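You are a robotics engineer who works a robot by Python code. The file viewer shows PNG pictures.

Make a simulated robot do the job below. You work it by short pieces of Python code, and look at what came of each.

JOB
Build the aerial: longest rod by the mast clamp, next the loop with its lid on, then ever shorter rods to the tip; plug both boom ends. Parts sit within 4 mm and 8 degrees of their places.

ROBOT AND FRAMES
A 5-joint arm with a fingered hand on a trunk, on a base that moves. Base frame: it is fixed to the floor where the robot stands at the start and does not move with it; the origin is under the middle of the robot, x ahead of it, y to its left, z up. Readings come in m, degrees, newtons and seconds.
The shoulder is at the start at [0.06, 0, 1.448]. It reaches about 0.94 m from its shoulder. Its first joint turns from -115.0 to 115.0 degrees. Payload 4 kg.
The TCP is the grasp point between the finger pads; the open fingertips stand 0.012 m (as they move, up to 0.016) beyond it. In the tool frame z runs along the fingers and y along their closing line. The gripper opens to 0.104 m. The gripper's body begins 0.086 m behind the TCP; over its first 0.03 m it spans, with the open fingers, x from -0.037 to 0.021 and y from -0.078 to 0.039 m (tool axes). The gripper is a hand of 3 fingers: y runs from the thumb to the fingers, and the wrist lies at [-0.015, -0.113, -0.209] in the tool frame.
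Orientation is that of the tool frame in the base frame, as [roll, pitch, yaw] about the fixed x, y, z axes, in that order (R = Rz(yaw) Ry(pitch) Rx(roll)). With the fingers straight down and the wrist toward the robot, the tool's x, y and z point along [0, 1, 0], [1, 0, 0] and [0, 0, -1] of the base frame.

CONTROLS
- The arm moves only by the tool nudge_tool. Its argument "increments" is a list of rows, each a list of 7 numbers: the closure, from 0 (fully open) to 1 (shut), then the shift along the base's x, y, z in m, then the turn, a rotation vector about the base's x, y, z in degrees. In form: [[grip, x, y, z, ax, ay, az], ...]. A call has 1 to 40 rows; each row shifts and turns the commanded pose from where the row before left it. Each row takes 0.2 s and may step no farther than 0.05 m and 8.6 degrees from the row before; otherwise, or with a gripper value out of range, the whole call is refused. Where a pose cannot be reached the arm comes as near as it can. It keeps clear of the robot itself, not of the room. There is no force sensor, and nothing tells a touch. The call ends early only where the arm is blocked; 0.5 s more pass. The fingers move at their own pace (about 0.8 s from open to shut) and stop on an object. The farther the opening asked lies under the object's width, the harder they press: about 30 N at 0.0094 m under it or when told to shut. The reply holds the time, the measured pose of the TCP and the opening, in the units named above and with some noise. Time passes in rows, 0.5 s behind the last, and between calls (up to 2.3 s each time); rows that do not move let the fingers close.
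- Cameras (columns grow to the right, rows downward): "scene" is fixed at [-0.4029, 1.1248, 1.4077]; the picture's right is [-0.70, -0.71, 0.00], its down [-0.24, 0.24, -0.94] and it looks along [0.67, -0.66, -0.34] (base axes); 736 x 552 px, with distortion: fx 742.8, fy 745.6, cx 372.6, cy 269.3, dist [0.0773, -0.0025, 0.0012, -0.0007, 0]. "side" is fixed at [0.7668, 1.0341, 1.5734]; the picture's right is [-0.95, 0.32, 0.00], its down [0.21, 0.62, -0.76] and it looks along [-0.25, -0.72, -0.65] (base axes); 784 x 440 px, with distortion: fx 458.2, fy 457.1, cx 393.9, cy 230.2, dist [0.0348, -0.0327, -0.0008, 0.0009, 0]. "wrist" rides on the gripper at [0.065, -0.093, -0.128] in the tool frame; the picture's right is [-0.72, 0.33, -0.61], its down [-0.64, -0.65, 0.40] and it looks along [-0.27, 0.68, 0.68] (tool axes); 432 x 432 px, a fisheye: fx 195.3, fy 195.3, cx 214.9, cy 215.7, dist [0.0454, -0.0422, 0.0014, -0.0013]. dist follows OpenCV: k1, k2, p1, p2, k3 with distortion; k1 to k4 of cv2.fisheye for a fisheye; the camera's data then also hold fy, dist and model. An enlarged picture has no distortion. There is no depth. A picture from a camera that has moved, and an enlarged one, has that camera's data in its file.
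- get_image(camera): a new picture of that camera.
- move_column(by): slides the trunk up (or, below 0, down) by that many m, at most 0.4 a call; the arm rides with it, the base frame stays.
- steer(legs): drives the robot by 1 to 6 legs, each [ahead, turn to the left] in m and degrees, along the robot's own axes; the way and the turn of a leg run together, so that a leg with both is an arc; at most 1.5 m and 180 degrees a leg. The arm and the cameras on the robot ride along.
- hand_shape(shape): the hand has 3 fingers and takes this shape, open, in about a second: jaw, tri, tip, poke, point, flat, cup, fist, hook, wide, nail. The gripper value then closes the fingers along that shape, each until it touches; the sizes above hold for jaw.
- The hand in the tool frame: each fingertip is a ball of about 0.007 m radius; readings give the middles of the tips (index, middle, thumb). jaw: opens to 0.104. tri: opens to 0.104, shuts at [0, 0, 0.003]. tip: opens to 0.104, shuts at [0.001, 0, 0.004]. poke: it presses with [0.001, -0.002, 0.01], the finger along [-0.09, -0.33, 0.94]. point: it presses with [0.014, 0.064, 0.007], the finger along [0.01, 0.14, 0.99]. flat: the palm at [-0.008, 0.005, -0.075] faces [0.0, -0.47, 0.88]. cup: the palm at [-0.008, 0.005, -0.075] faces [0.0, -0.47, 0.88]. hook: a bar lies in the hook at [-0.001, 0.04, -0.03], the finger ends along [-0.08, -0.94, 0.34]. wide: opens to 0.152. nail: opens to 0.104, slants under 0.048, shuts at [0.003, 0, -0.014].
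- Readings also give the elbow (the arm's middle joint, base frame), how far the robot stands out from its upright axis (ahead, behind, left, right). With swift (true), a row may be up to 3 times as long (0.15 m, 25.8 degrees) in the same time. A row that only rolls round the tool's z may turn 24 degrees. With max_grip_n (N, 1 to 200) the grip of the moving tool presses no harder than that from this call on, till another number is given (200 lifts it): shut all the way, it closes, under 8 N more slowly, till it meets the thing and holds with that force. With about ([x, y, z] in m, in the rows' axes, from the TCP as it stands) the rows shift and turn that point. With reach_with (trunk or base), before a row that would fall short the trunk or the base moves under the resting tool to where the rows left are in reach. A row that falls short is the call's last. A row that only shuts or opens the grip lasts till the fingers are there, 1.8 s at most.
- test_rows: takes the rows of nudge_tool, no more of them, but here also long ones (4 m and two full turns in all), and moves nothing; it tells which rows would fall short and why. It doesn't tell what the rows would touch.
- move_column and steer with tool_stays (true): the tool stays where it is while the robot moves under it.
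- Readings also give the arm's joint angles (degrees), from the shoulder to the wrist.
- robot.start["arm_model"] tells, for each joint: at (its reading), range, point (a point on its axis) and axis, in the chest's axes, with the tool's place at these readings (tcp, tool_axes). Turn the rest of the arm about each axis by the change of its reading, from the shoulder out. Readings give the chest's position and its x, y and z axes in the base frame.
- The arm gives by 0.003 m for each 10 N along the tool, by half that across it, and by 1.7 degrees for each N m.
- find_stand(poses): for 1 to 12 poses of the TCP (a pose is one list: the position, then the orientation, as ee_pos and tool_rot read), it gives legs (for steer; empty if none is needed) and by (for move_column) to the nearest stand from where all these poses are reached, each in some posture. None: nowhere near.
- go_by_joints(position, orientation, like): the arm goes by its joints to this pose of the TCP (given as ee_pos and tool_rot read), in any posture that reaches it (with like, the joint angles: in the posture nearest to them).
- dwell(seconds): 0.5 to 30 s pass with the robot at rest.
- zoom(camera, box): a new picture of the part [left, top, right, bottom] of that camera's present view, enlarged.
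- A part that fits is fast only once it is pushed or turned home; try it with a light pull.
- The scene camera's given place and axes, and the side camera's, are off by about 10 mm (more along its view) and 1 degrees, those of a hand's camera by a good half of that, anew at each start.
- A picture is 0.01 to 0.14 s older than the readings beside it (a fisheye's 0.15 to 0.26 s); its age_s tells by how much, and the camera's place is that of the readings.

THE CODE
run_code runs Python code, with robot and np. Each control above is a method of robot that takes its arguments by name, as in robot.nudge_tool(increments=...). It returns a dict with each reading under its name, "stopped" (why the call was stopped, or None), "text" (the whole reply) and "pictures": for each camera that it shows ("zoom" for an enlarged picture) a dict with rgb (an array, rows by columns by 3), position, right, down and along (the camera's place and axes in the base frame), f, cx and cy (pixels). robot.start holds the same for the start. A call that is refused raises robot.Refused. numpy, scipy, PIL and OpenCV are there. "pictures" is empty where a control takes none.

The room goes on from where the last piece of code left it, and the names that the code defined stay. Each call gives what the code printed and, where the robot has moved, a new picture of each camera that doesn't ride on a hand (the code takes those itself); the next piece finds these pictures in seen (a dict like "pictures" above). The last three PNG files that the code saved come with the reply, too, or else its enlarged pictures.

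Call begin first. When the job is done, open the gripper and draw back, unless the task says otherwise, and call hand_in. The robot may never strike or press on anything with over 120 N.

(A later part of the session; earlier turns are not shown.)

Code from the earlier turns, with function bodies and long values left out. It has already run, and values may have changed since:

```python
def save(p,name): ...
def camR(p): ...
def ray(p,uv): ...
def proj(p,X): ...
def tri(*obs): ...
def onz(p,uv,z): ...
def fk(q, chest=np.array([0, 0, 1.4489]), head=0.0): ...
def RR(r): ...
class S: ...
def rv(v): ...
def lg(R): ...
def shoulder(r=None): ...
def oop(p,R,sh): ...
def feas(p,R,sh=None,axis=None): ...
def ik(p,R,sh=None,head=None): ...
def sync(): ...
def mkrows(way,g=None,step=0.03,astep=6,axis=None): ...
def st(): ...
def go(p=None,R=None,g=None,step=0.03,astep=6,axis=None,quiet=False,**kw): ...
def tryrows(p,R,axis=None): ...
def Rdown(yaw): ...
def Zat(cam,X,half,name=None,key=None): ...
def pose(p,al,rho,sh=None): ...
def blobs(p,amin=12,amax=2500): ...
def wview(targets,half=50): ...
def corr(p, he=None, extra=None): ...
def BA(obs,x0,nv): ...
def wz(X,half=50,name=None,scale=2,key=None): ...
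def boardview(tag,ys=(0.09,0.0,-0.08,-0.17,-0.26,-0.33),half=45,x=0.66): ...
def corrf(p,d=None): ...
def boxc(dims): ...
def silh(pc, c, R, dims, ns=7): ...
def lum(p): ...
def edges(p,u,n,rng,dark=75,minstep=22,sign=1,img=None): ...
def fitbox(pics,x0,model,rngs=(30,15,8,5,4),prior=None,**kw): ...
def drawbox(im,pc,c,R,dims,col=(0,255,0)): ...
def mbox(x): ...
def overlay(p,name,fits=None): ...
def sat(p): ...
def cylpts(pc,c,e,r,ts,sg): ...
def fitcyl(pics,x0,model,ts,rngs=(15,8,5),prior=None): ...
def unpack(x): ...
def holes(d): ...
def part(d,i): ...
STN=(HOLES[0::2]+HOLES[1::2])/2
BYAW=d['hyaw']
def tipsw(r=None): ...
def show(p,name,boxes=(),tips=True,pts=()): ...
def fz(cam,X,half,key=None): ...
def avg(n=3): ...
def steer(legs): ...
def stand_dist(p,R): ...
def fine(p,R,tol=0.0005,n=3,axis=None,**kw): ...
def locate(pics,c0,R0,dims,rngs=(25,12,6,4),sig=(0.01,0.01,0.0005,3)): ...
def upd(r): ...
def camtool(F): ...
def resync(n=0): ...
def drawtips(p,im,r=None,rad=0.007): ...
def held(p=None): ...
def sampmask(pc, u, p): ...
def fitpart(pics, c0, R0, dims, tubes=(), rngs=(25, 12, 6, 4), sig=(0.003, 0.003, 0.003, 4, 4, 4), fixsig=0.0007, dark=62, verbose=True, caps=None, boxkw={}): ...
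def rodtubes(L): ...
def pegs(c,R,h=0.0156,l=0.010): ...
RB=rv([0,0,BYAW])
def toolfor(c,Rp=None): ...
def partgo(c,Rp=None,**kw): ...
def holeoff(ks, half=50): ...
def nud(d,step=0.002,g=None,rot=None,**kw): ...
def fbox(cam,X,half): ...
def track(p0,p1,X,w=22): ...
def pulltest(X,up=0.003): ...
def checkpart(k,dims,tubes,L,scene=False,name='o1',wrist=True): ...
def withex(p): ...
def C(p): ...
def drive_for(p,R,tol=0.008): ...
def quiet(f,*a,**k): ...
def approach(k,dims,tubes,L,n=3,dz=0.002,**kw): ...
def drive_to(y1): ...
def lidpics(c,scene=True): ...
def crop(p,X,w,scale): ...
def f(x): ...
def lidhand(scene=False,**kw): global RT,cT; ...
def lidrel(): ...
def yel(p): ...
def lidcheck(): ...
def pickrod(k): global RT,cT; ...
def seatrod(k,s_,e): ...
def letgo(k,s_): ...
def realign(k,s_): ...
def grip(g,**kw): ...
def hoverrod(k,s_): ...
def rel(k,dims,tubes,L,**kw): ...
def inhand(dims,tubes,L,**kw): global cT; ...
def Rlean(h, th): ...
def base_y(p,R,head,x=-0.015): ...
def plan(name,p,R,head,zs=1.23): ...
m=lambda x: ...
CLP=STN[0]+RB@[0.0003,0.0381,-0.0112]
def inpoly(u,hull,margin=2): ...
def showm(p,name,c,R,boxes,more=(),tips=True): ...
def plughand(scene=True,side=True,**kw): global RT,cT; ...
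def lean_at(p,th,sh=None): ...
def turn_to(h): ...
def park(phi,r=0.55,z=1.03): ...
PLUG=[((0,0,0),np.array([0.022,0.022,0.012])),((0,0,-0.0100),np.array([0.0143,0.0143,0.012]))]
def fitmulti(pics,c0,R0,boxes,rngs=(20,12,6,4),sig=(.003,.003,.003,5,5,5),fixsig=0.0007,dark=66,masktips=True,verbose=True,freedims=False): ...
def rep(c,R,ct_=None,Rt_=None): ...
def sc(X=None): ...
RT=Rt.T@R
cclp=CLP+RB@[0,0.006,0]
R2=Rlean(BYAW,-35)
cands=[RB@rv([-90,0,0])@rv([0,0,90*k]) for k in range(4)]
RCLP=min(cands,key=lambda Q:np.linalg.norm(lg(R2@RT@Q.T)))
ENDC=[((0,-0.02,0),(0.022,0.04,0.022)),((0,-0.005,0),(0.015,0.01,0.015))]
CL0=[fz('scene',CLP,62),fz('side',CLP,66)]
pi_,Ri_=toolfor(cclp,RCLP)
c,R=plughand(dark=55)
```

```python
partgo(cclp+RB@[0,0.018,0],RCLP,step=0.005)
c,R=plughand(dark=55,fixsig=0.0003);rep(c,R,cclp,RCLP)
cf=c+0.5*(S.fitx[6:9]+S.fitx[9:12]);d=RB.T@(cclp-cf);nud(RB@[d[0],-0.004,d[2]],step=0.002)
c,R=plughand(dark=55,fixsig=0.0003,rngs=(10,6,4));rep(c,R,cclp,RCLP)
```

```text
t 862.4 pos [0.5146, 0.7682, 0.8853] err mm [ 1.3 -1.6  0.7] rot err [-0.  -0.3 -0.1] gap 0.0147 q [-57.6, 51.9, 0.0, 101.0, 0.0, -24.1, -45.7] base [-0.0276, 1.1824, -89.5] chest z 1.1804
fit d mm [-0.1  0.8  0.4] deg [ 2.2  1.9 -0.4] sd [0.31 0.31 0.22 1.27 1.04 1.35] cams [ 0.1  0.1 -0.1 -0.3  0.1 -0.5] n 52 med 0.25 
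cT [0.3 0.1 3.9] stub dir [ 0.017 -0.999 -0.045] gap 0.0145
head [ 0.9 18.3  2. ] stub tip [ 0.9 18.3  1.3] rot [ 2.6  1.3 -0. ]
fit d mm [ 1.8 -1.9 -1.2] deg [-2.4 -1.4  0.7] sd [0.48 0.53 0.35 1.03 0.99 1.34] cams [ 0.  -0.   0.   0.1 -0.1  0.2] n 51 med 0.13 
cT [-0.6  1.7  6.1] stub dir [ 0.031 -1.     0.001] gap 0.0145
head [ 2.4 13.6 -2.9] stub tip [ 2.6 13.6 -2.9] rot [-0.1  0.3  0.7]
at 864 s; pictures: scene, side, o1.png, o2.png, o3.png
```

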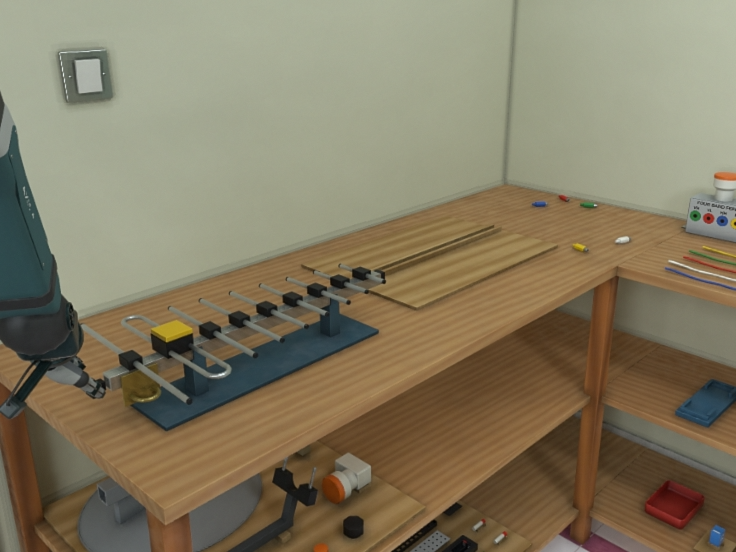

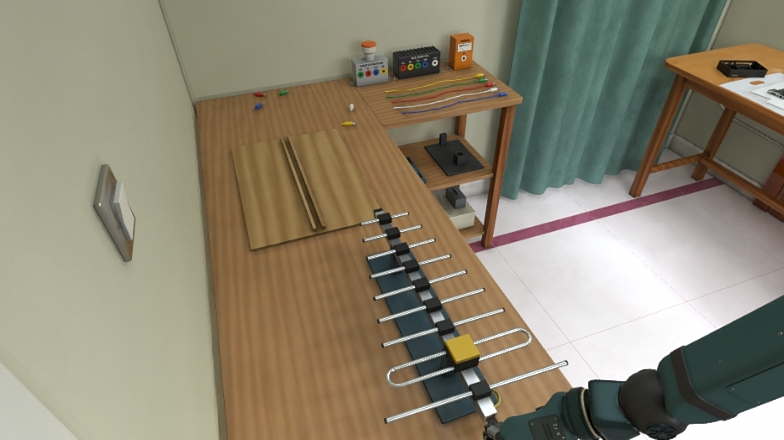

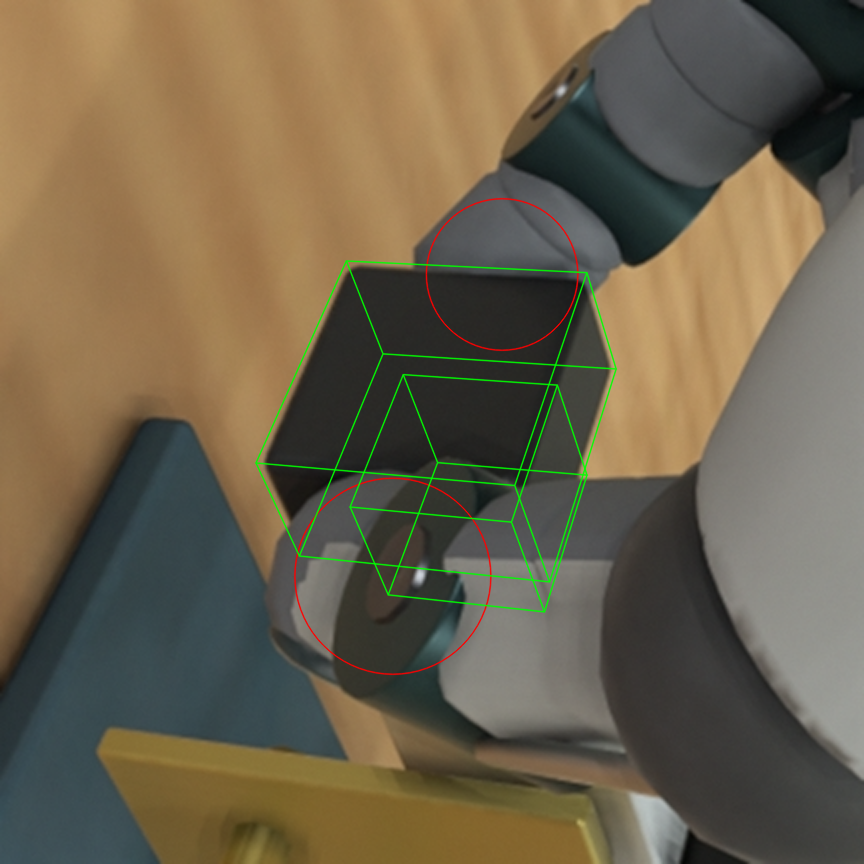

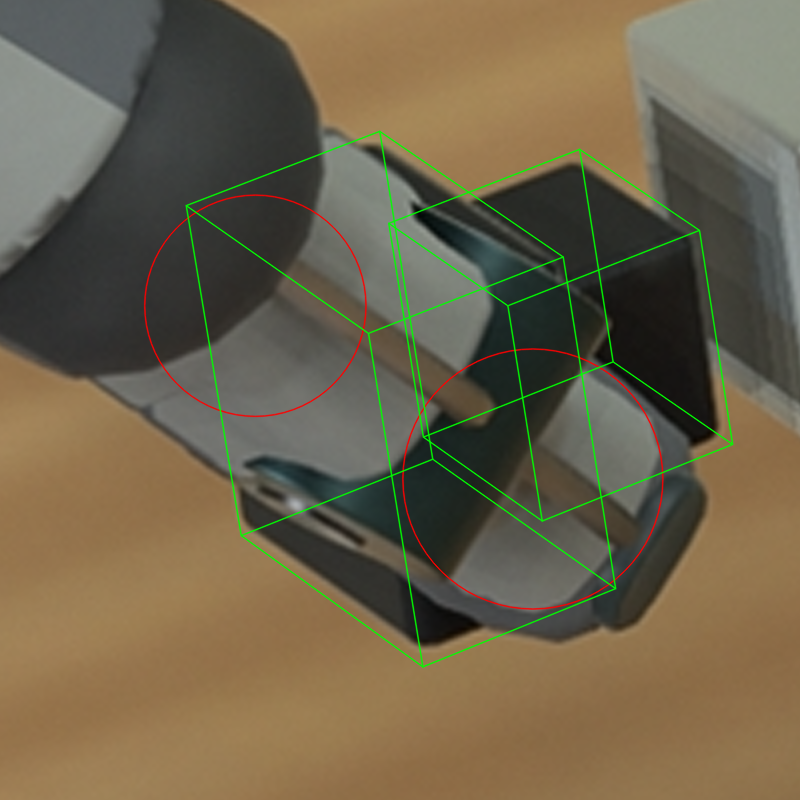

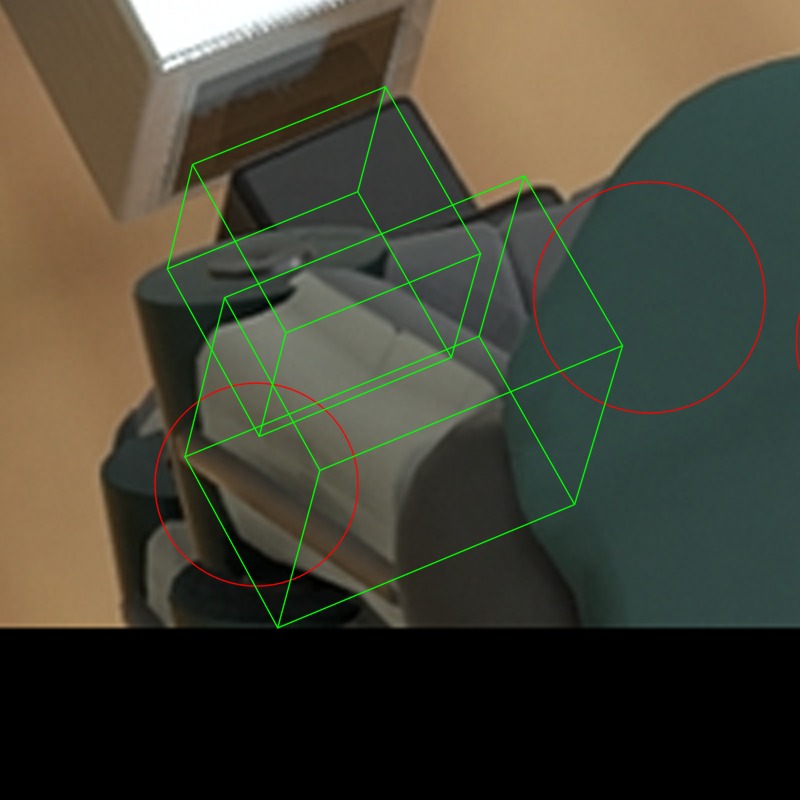

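```python
cT=np.array([0,0.0001,0.0043])
nud(RB@[0,0.010,0.0005],step=0.003)
res=[]
for i in range(3):
    c,R=plughand(dark=66,fixsig=0.0003,rngs=(10,6,4),sig=(.0015,.0015,.0015,2,2,2));rep(c,R,cclp,RCLP)
    res.append((c,R,S.fitx.copy()))
```

```text
fit d mm [0.1 0.4 0. ] deg [ 1.   1.7 -0.9] sd [0.24 0.23 0.16 0.96 0.85 1.04] cams [-0.1  0.2 -0.  -0.3 -0.1 -0.4] n 65 med 0.3 
cT [0.3 0.2 4.1] stub dir [ 0.022 -1.    -0.022] gap 0.0145
head [ 0.6 24.8 -0.8] stub tip [ 0.7 24.8 -1.2] rot [1.2 1.7 0.3]
fit d mm [ 0.1 -0.  -0.1] deg [ 0.7  0.6 -0.3] sd [0.24 0.23 0.15 0.94 0.69 1.02] cams [-0.2  0.2 -0.  -0.3 -0.1 -0.4] n 73 med 0.28 
cT [0.3 0.3 4.2] stub dir [ 0.016 -0.999 -0.034] gap 0.0145
head [ 0.7 24.8 -0.9] stub tip [ 0.7 24.8 -1.5] rot [ 1.9  2.3 -0.1]
fit d mm [-0.  0.  0.] deg [ 0.2  0.1 -0.1] sd [0.24 0.23 0.15 0.95 0.69 1.02] cams [-0.2  0.2 -0.  -0.3 -0.2 -0.4] n 73 med 0.25 
cT [0.3 0.3 4.1] stub dir [ 0.014 -0.999 -0.038] gap 0.0145
head [ 0.7 24.8 -0.9] stub tip [ 0.6 24.8 -1.5] rot [ 2.1  2.4 -0.2]
at 867 s; pictures: scene, side, o1.png, o2.png, o3.png
```

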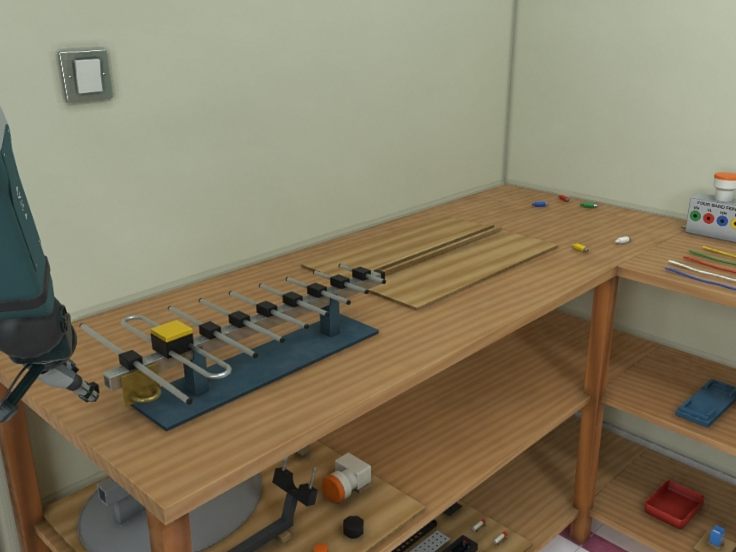

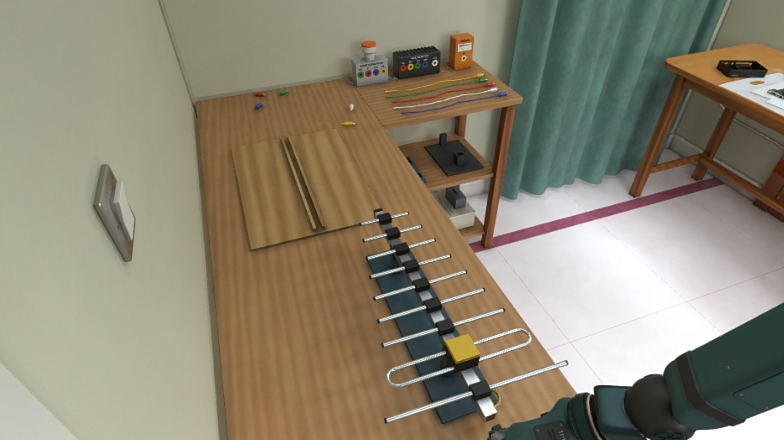

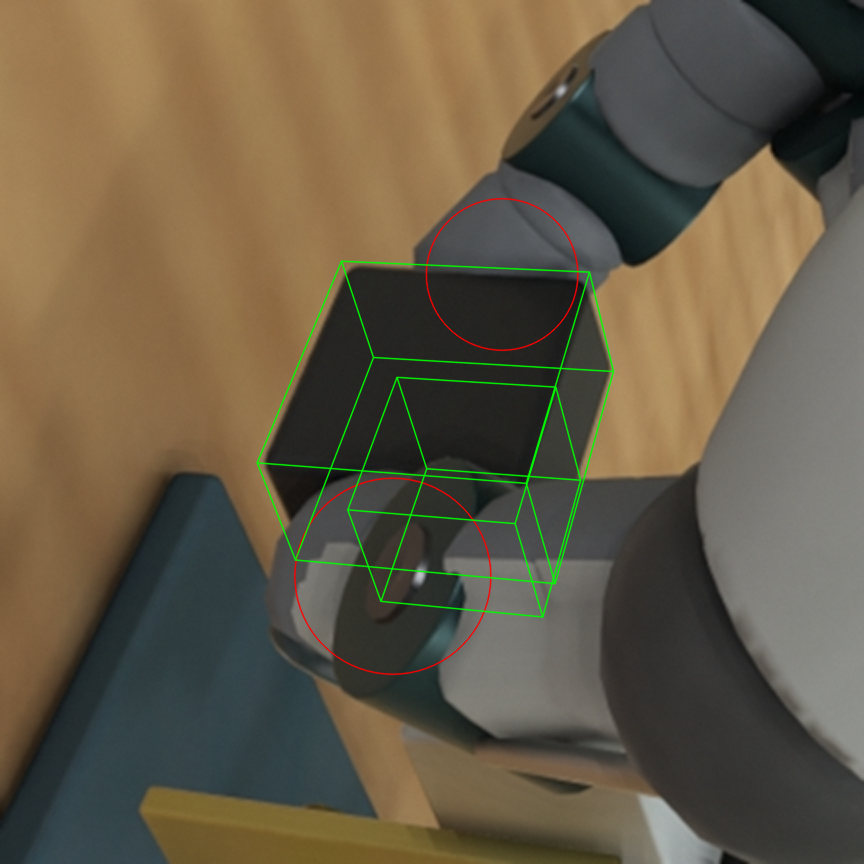

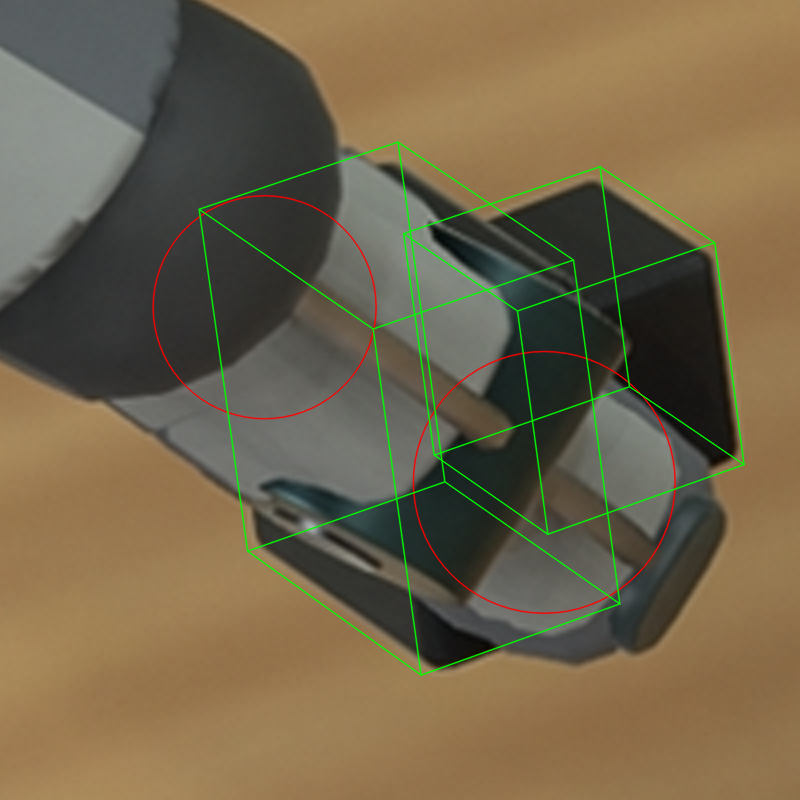

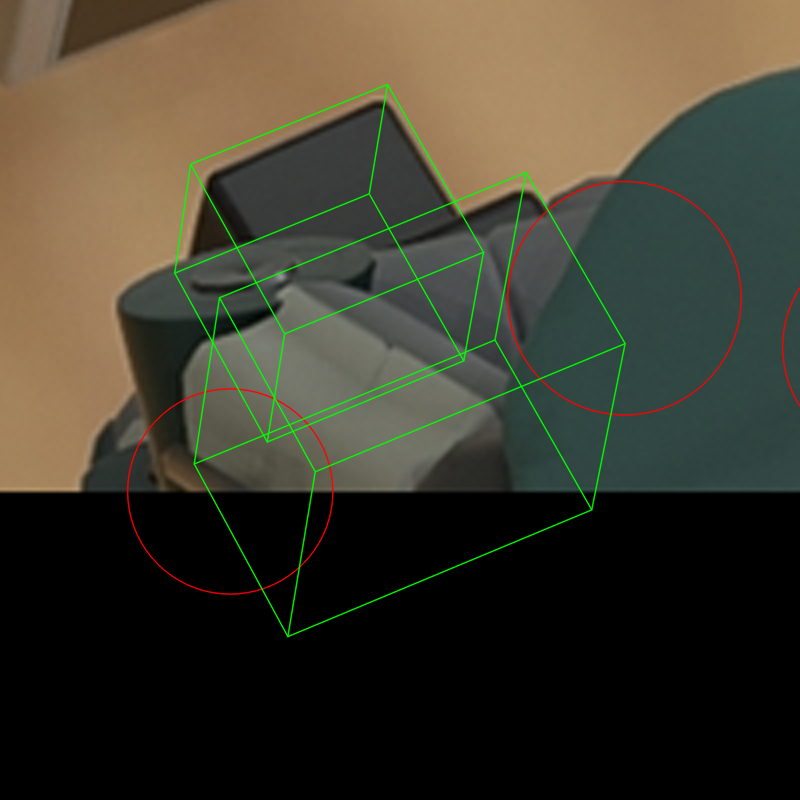

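```python
def look(X,c=None,R=None,more=()):
    ps=[wz(X,36),fz('scene',X,62),fz('side',X,66)]
    S.fitx=S.fitx*0
    for i,p in enumerate(ps):
        q=p if i==0 else crop(p,X,100,4)
        if c is None: save(q,f'o{i+1}.png')
        else: showm(q,f'o{i+1}',c,R,PLUG,more=more,tips=False)
    return ps
nud(RB@[-0.0003,-0.0128,0.0013],step=0.002);resync()
c,R=held();rep(c,R,cclp,RCLP)
ps=look(cclp+RB@[0,0.006,0],cclp+RB@[0,0.012,0],RCLP)
```

```text
head [-0.6 13.1  0.7] stub tip [-0.8 13.2  0.2] rot [ 1.8  2.6 -0.6]
at 869 s; pictures: scene, side, o1.png, o2.png, o3.png
```

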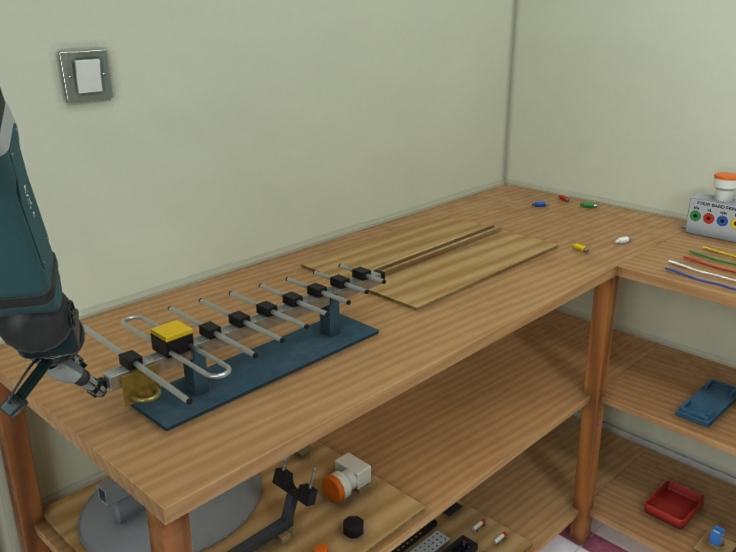

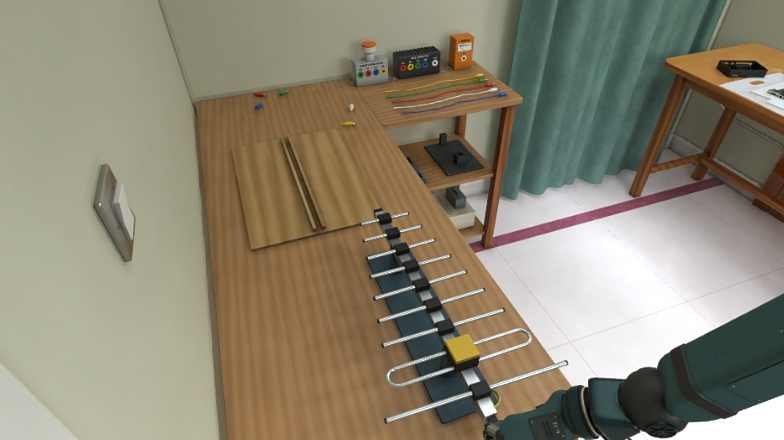

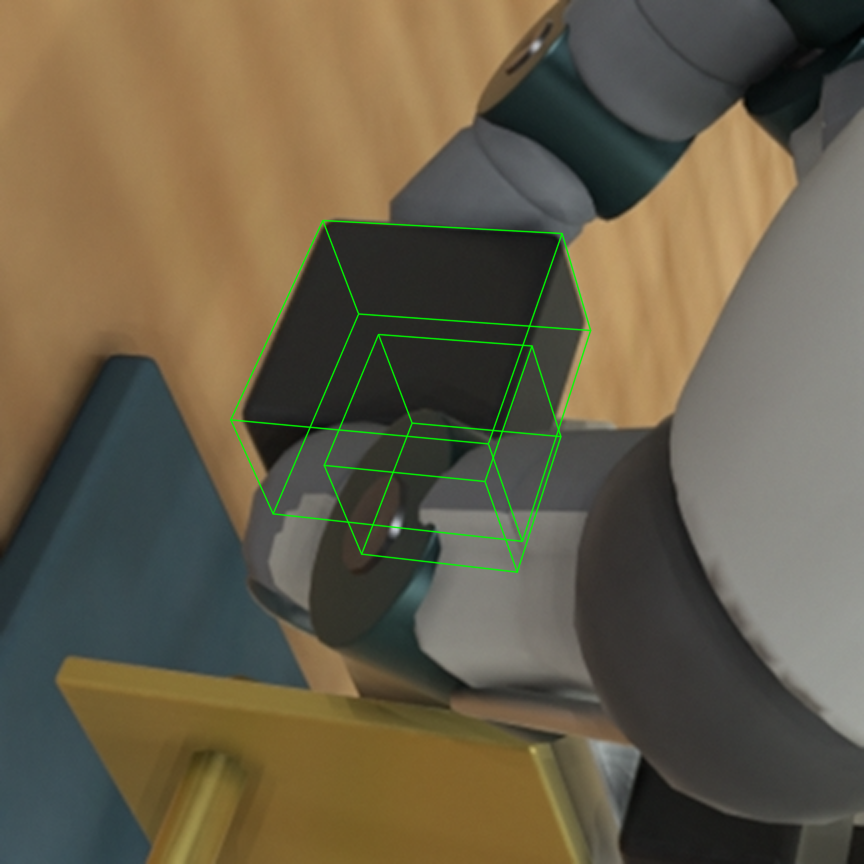

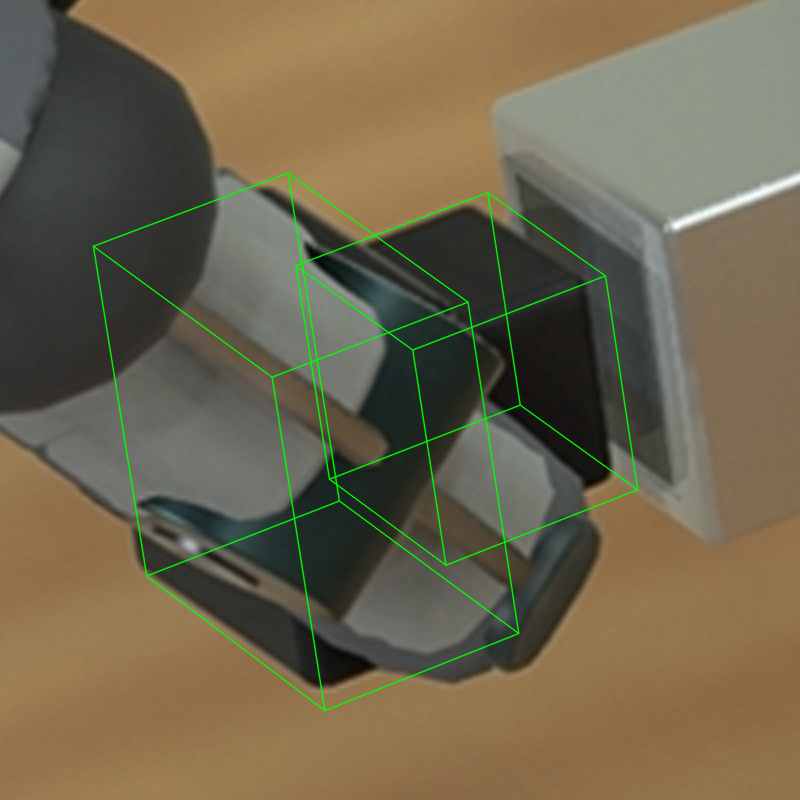

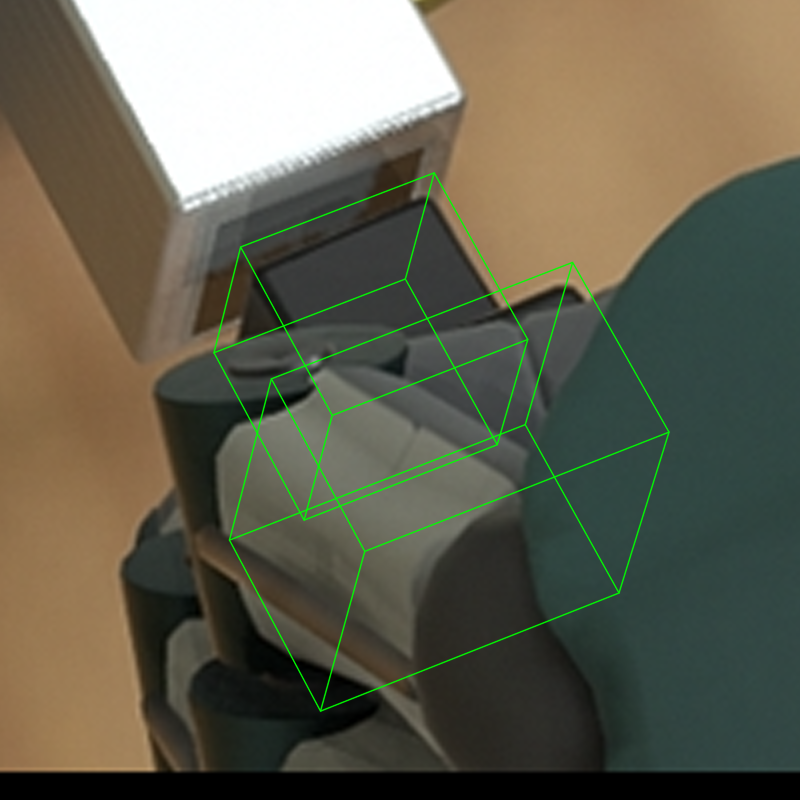

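```python
m0=np.array(S.r['ee_pos'])
r=nud(RB@[0,-0.007,0],step=0.001);print((np.array(r['ee_pos'])-m0)*1000,r['finger_gap'],r['fingertips'])
ps=look(cclp+RB@[0,0.003,0],cclp+RB@[0,0.006,0],RCLP)
```

```text
[-0.5 -6.7 -1.5] 0.0145 [[0.001, 0.0147, 0.0031], [-0.0079, -0.0029, -0.0578], [-0.0004, -0.0153, 0.0026]]
at 871 s; pictures: scene, side, o1.png, o2.png, o3.png
```

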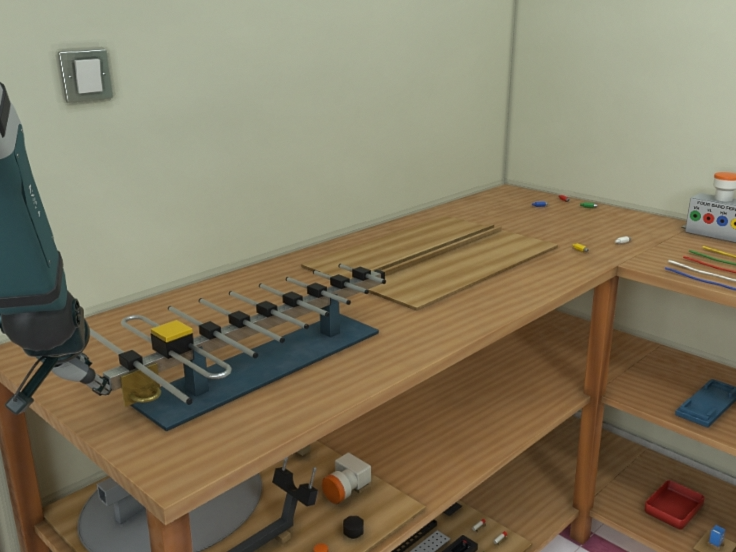

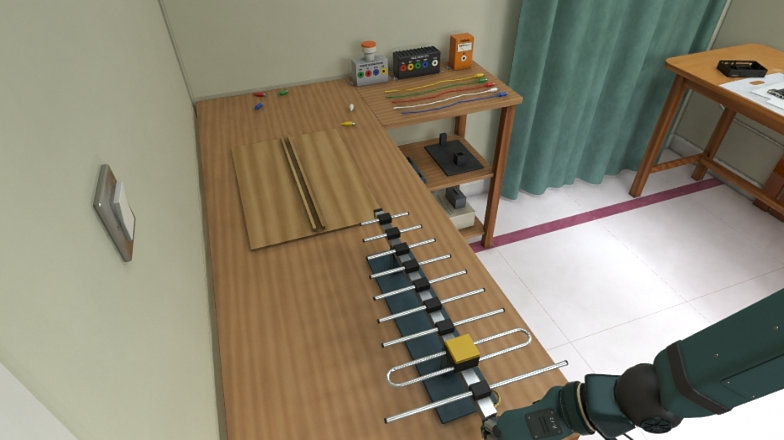

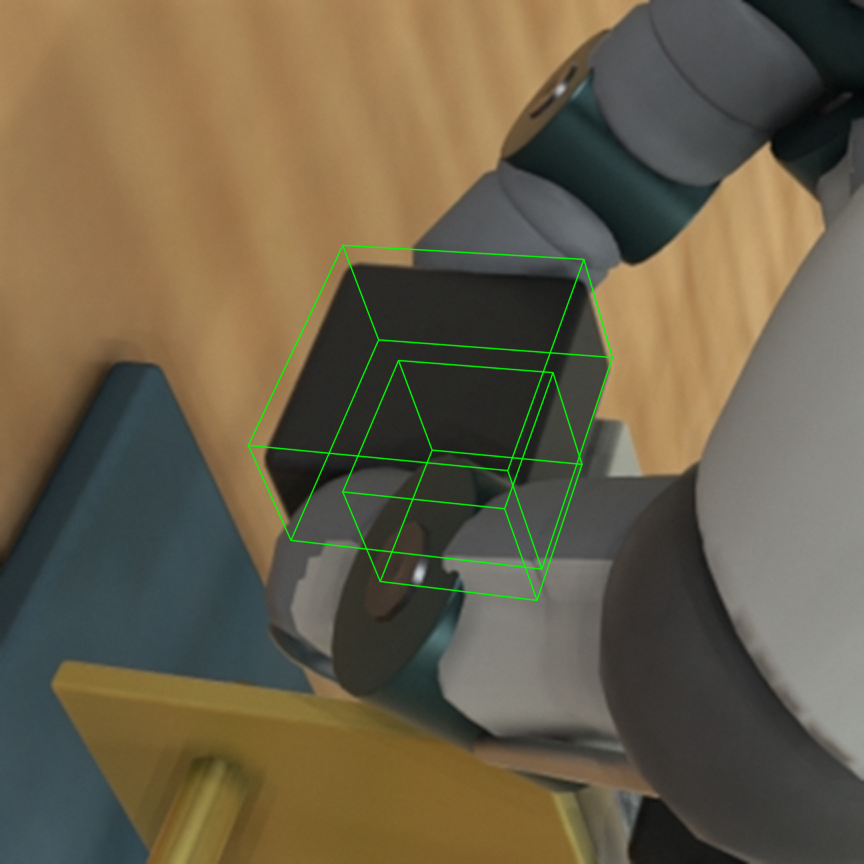

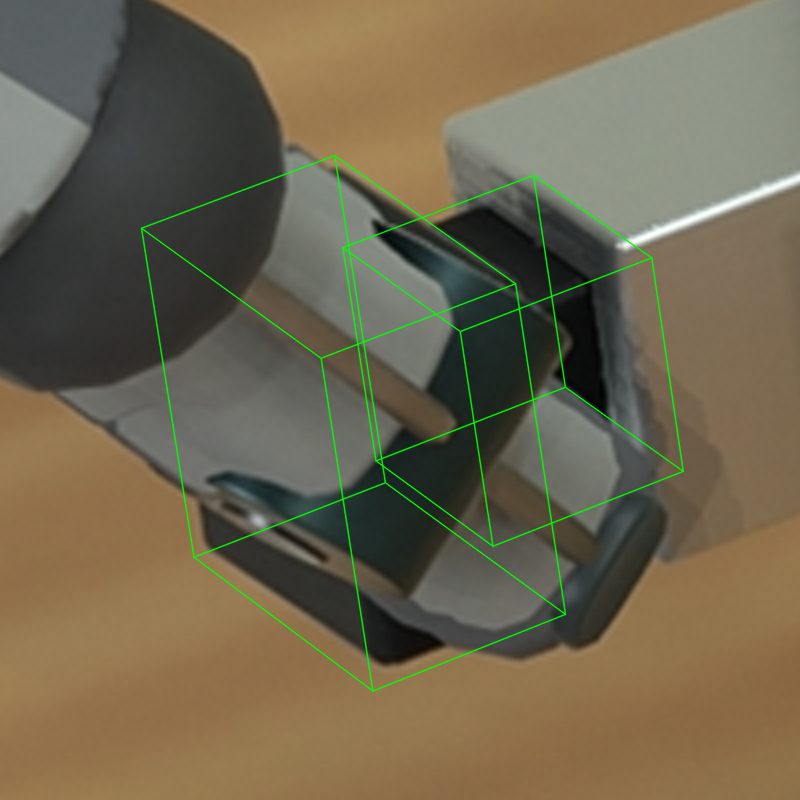

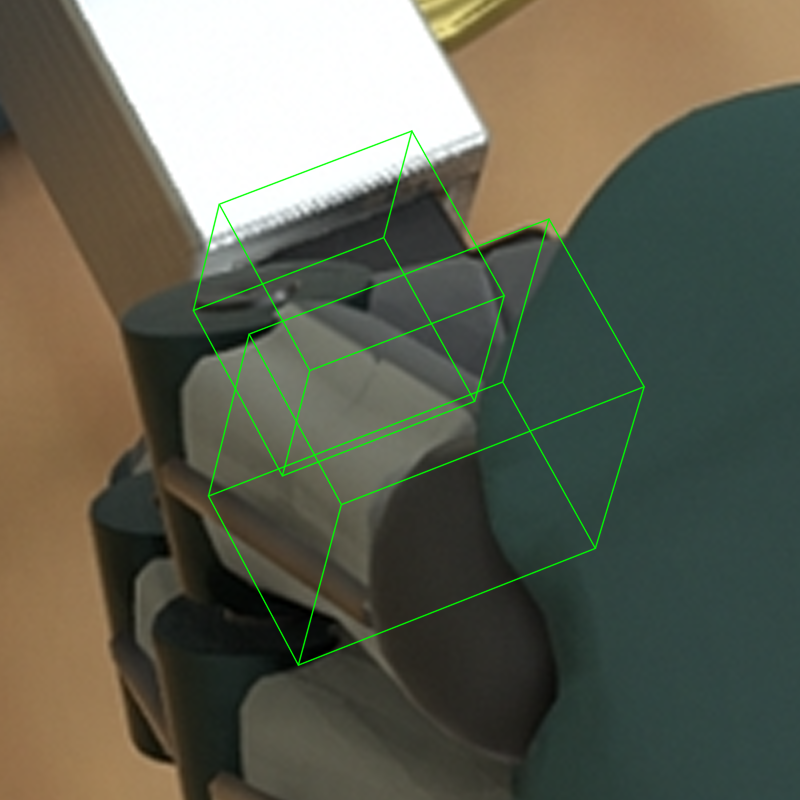

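```python
r=nud(RB@[0,-0.005,0],step=0.001);print((np.array(r['ee_pos'])-m0)*1000,r['finger_gap'])
XP=cclp+RB@[-0.011,0.006,-0.011];XK=np.r_[STN[0][:2],0.905]
f0=fz('scene',cclp,62);tot=12
for i in range(7):
    r=nud(RB@[0,-0.001,0],step=0.001);tot+=1;f1=fz('scene',cclp,62)
    print(tot,'tcp',((np.array(r['ee_pos'])-m0)*1000).round(1),r['finger_gap'],'block',track(f0,f1,XK,30)[0],'plug',track(f0,f1,XP,12)[0])
ps=look(cclp,cclp,RCLP);fh=f1
```

```text
[  0.7 -13.3  -0.7] 0.0145
13 tcp [  0.7 -13.7  -0.8] 0.0145 block [-0.3  0.2] plug [ 0.1 -0.1]
14 tcp [ -0.1 -13.    0.9] 0.0146 block [ 0.4 -0.3] plug [ 1.4 -1.4]
15 tcp [ -0.1 -13.2   0.9] 0.0146 block [-0.2  0.2] plug [-0.3 -0.4]
16 tcp [ -0.1 -13.3   0.9] 0.0146 block [ 0.4 -0.3] plug [-0.3 -0.4]
17 tcp [  1.3 -14.1  -0.2] 0.0147 block [ 0.4 -0.3] plug [-0.3 -0.4]
18 tcp [  1.6 -14.6  -0.1] 0.0149 block [ 0.4 -0.3] plug [-0.3 -0.4]
19 tcp [  1.6 -14.6   0. ] 0.0149 block [-0.2  0.2] plug [-0.3 -0.4]
at 875 s; pictures: scene, side, o1.png, o2.png, o3.png
```

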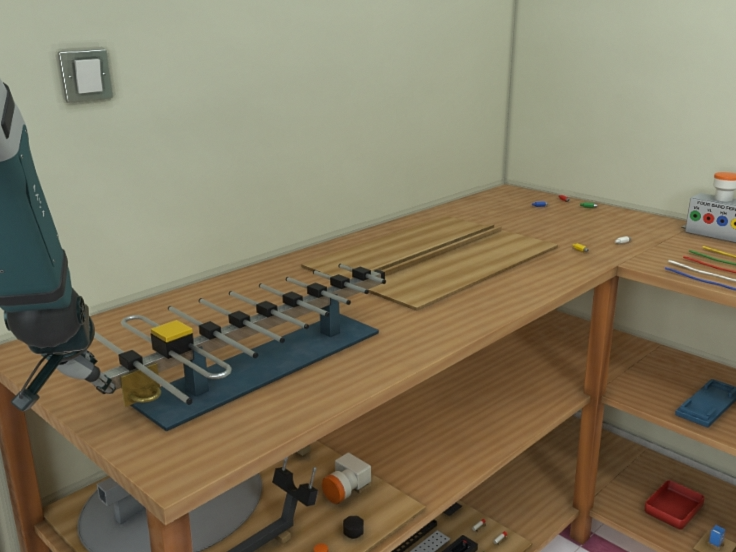

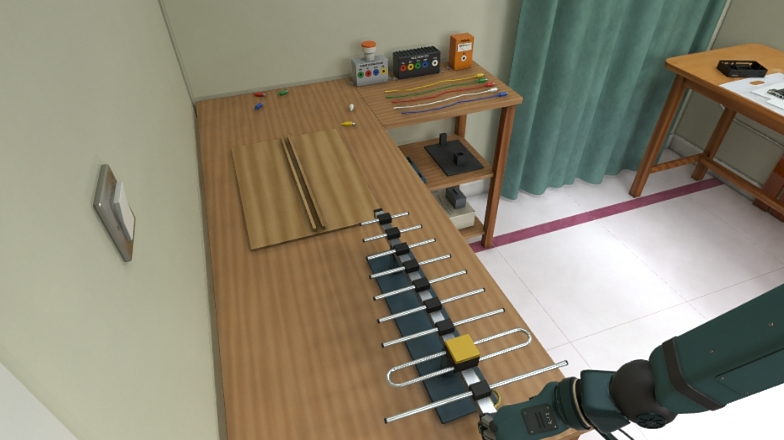

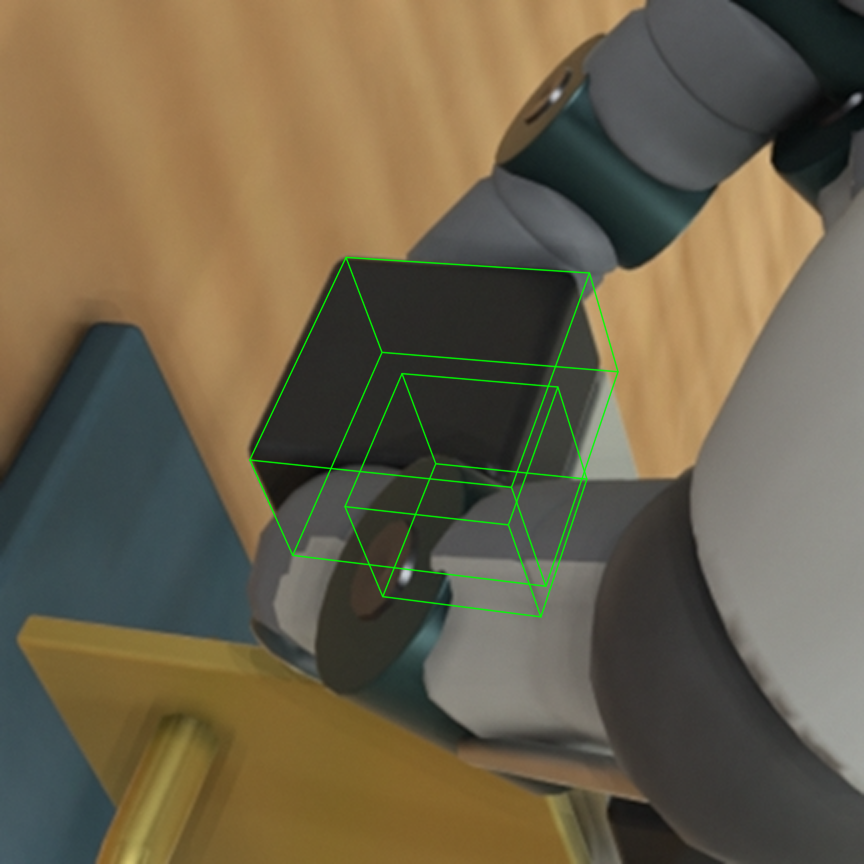

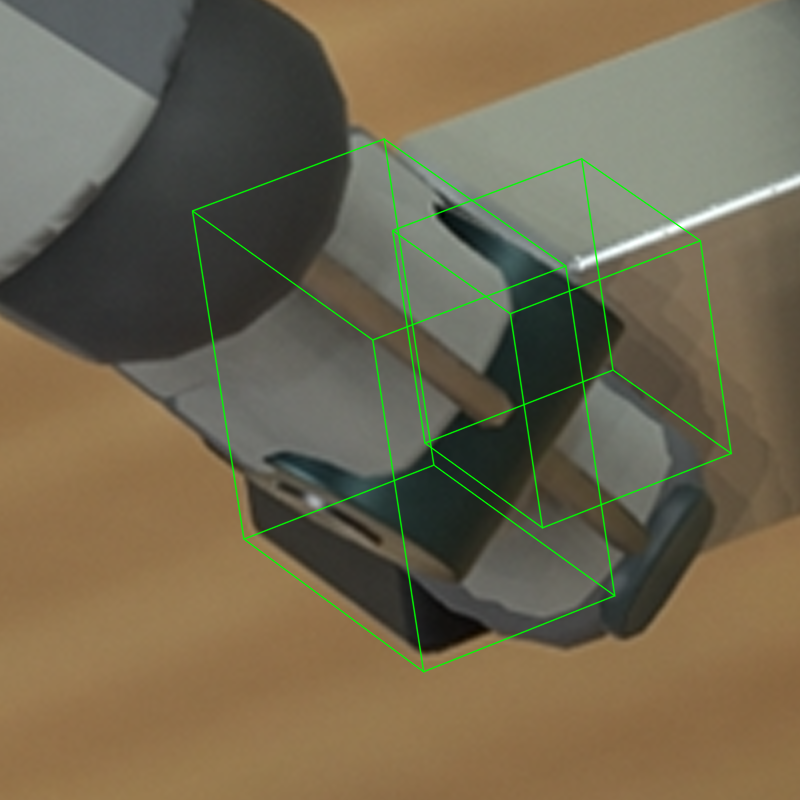

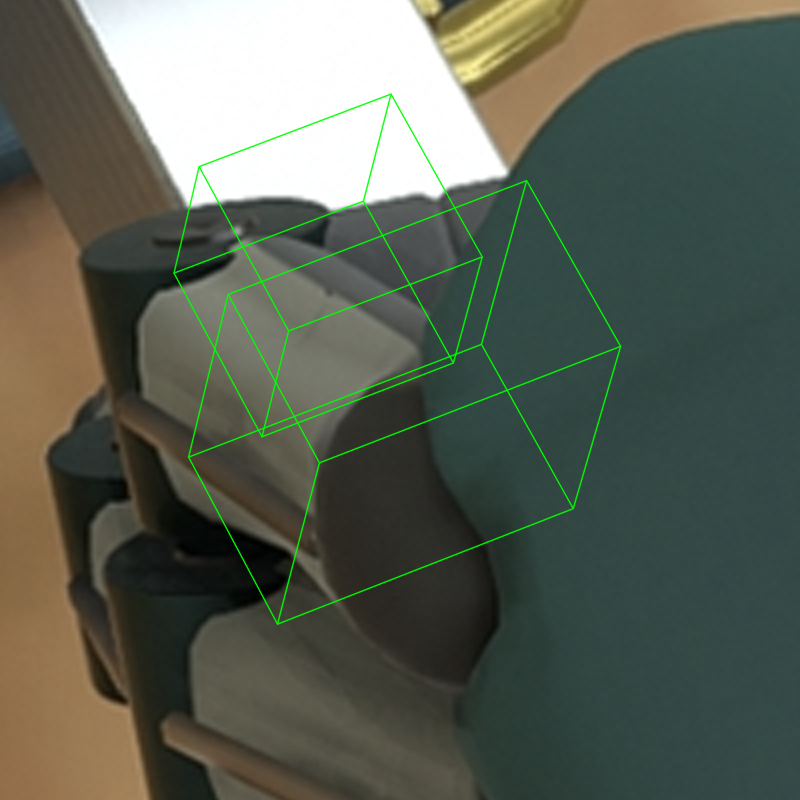

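```python
r=nud(RB@[0,0.005,0],step=0.001);tot=14
for i in range(4):
    r=nud(RB@[0,0.001,0],step=0.001);tot-=1;f1=fz('scene',cclp,62)
    print(tot,'tcp',((np.array(r['ee_pos'])-m0)*1000).round(1),r['finger_gap'],'block',track(fh,f1,XK,30)[0],'plug',track(fh,f1,XP,12)[0])
print('px per mm along y',(proj(C(f1),XP+RB@[0,0.001,0])-proj(C(f1),XP)))
ps=look(cclp,cclp,RCLP)
```

```text
13 tcp [  1.4 -13.7   0.7] 0.015 block [ 0.3 -0.3] plug [ 0.1 -0.2]
12 tcp [  1.4 -13.2   0.4] 0.015 block [-0.3  0.2] plug [ 0.3 -0.1]
11 tcp [  0.  -11.5  -1.9] 0.015 block [ 0.4 -0.3] plug [ 0.3 -0.1]
10 tcp [  0.  -11.   -2.2] 0.0149 block [-0.3  0.2] plug [ 0.3 -0.1]
px per mm along y [[-4.015  1.596]]
at 878 s; pictures: scene, side, o1.png, o2.png, o3.png
```

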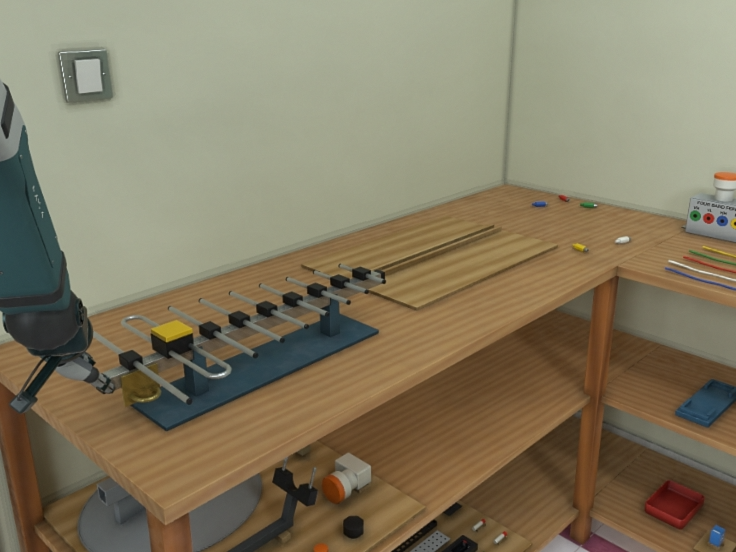

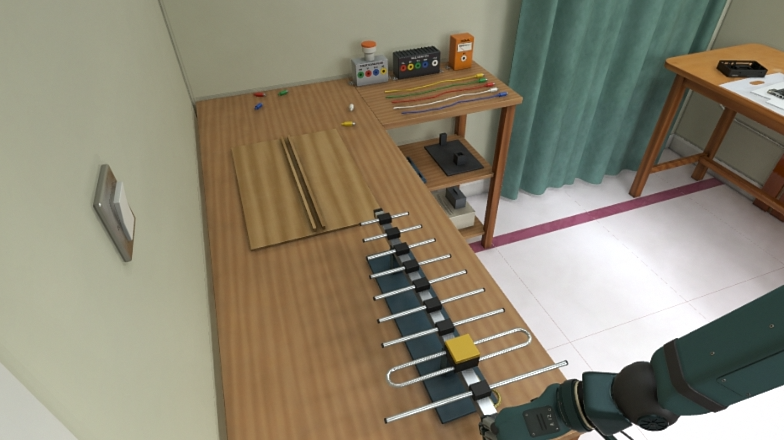

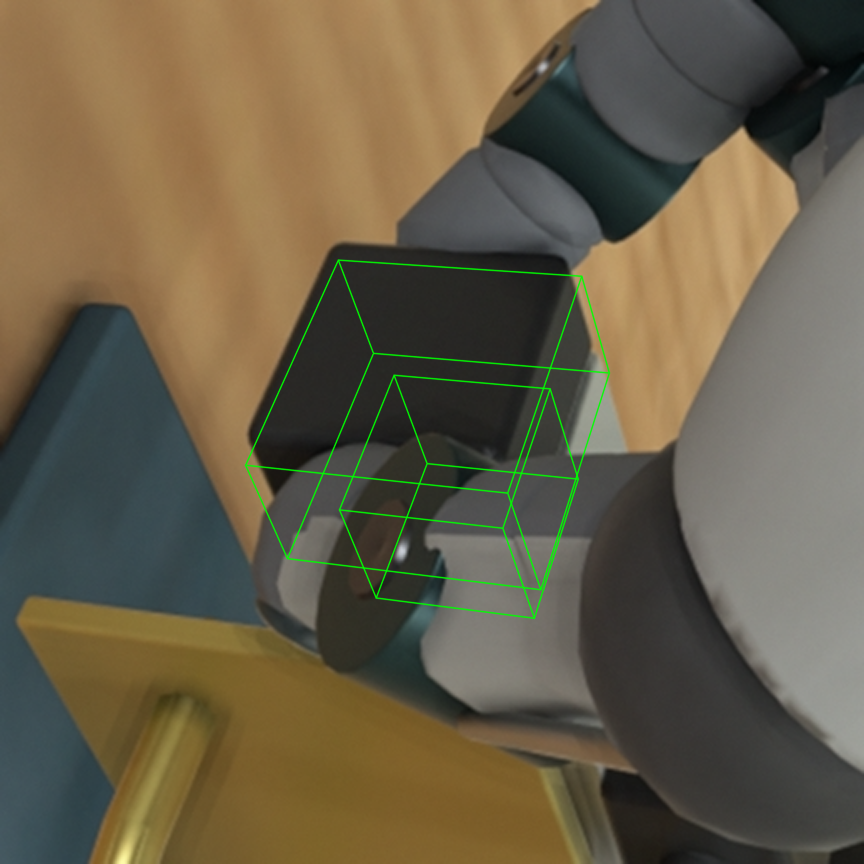

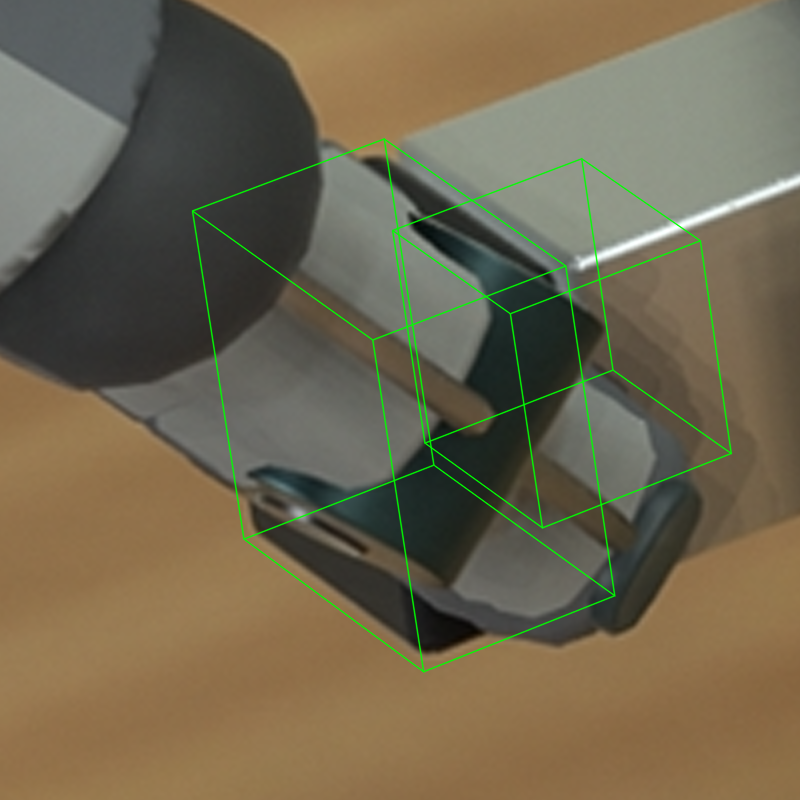

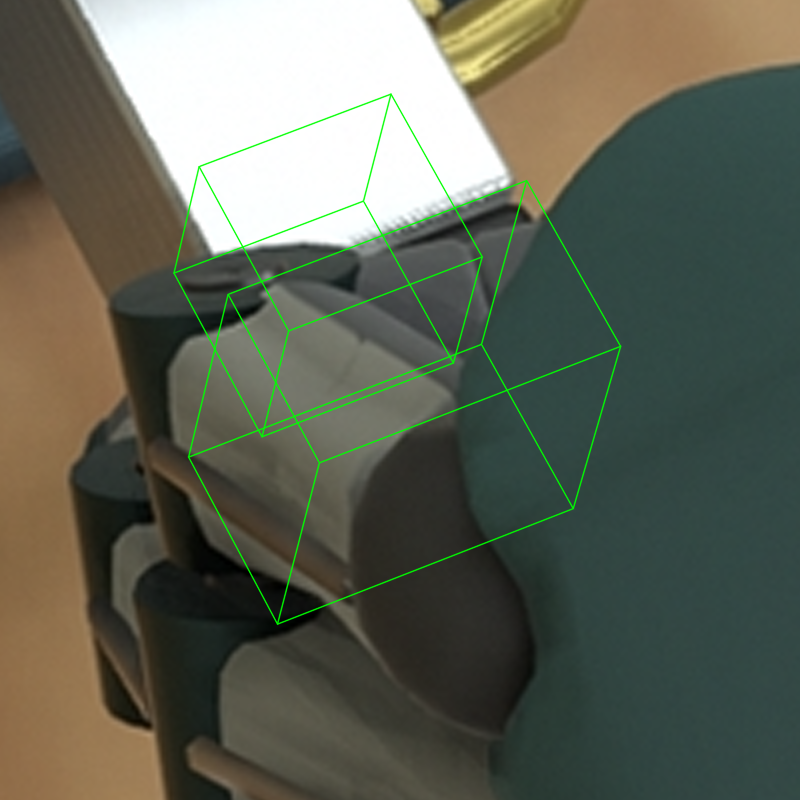

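```python
r=nud(RB@[0,-0.008,0],step=0.001);print(((np.array(r['ee_pos'])-m0)*1000).round(1))
r=nud(RB@[0,0.0047,0],step=0.001);print(((np.array(r['ee_pos'])-m0)*1000).round(1))
grip(0.62);resync();print(S.r['finger_gap'])
nud(RB@[0,0.025,0.004],step=0.004)
nud([-0.01,0.04,0.04],step=0.012);resync()
ps=look(cclp,cclp,RCLP)
```

```text
[  0.8 -14.8  -0.6]
[ -0.2 -12.4  -0.5]
0.0398
at 887 s; pictures: scene, side, o1.png, o2.png, o3.png
```

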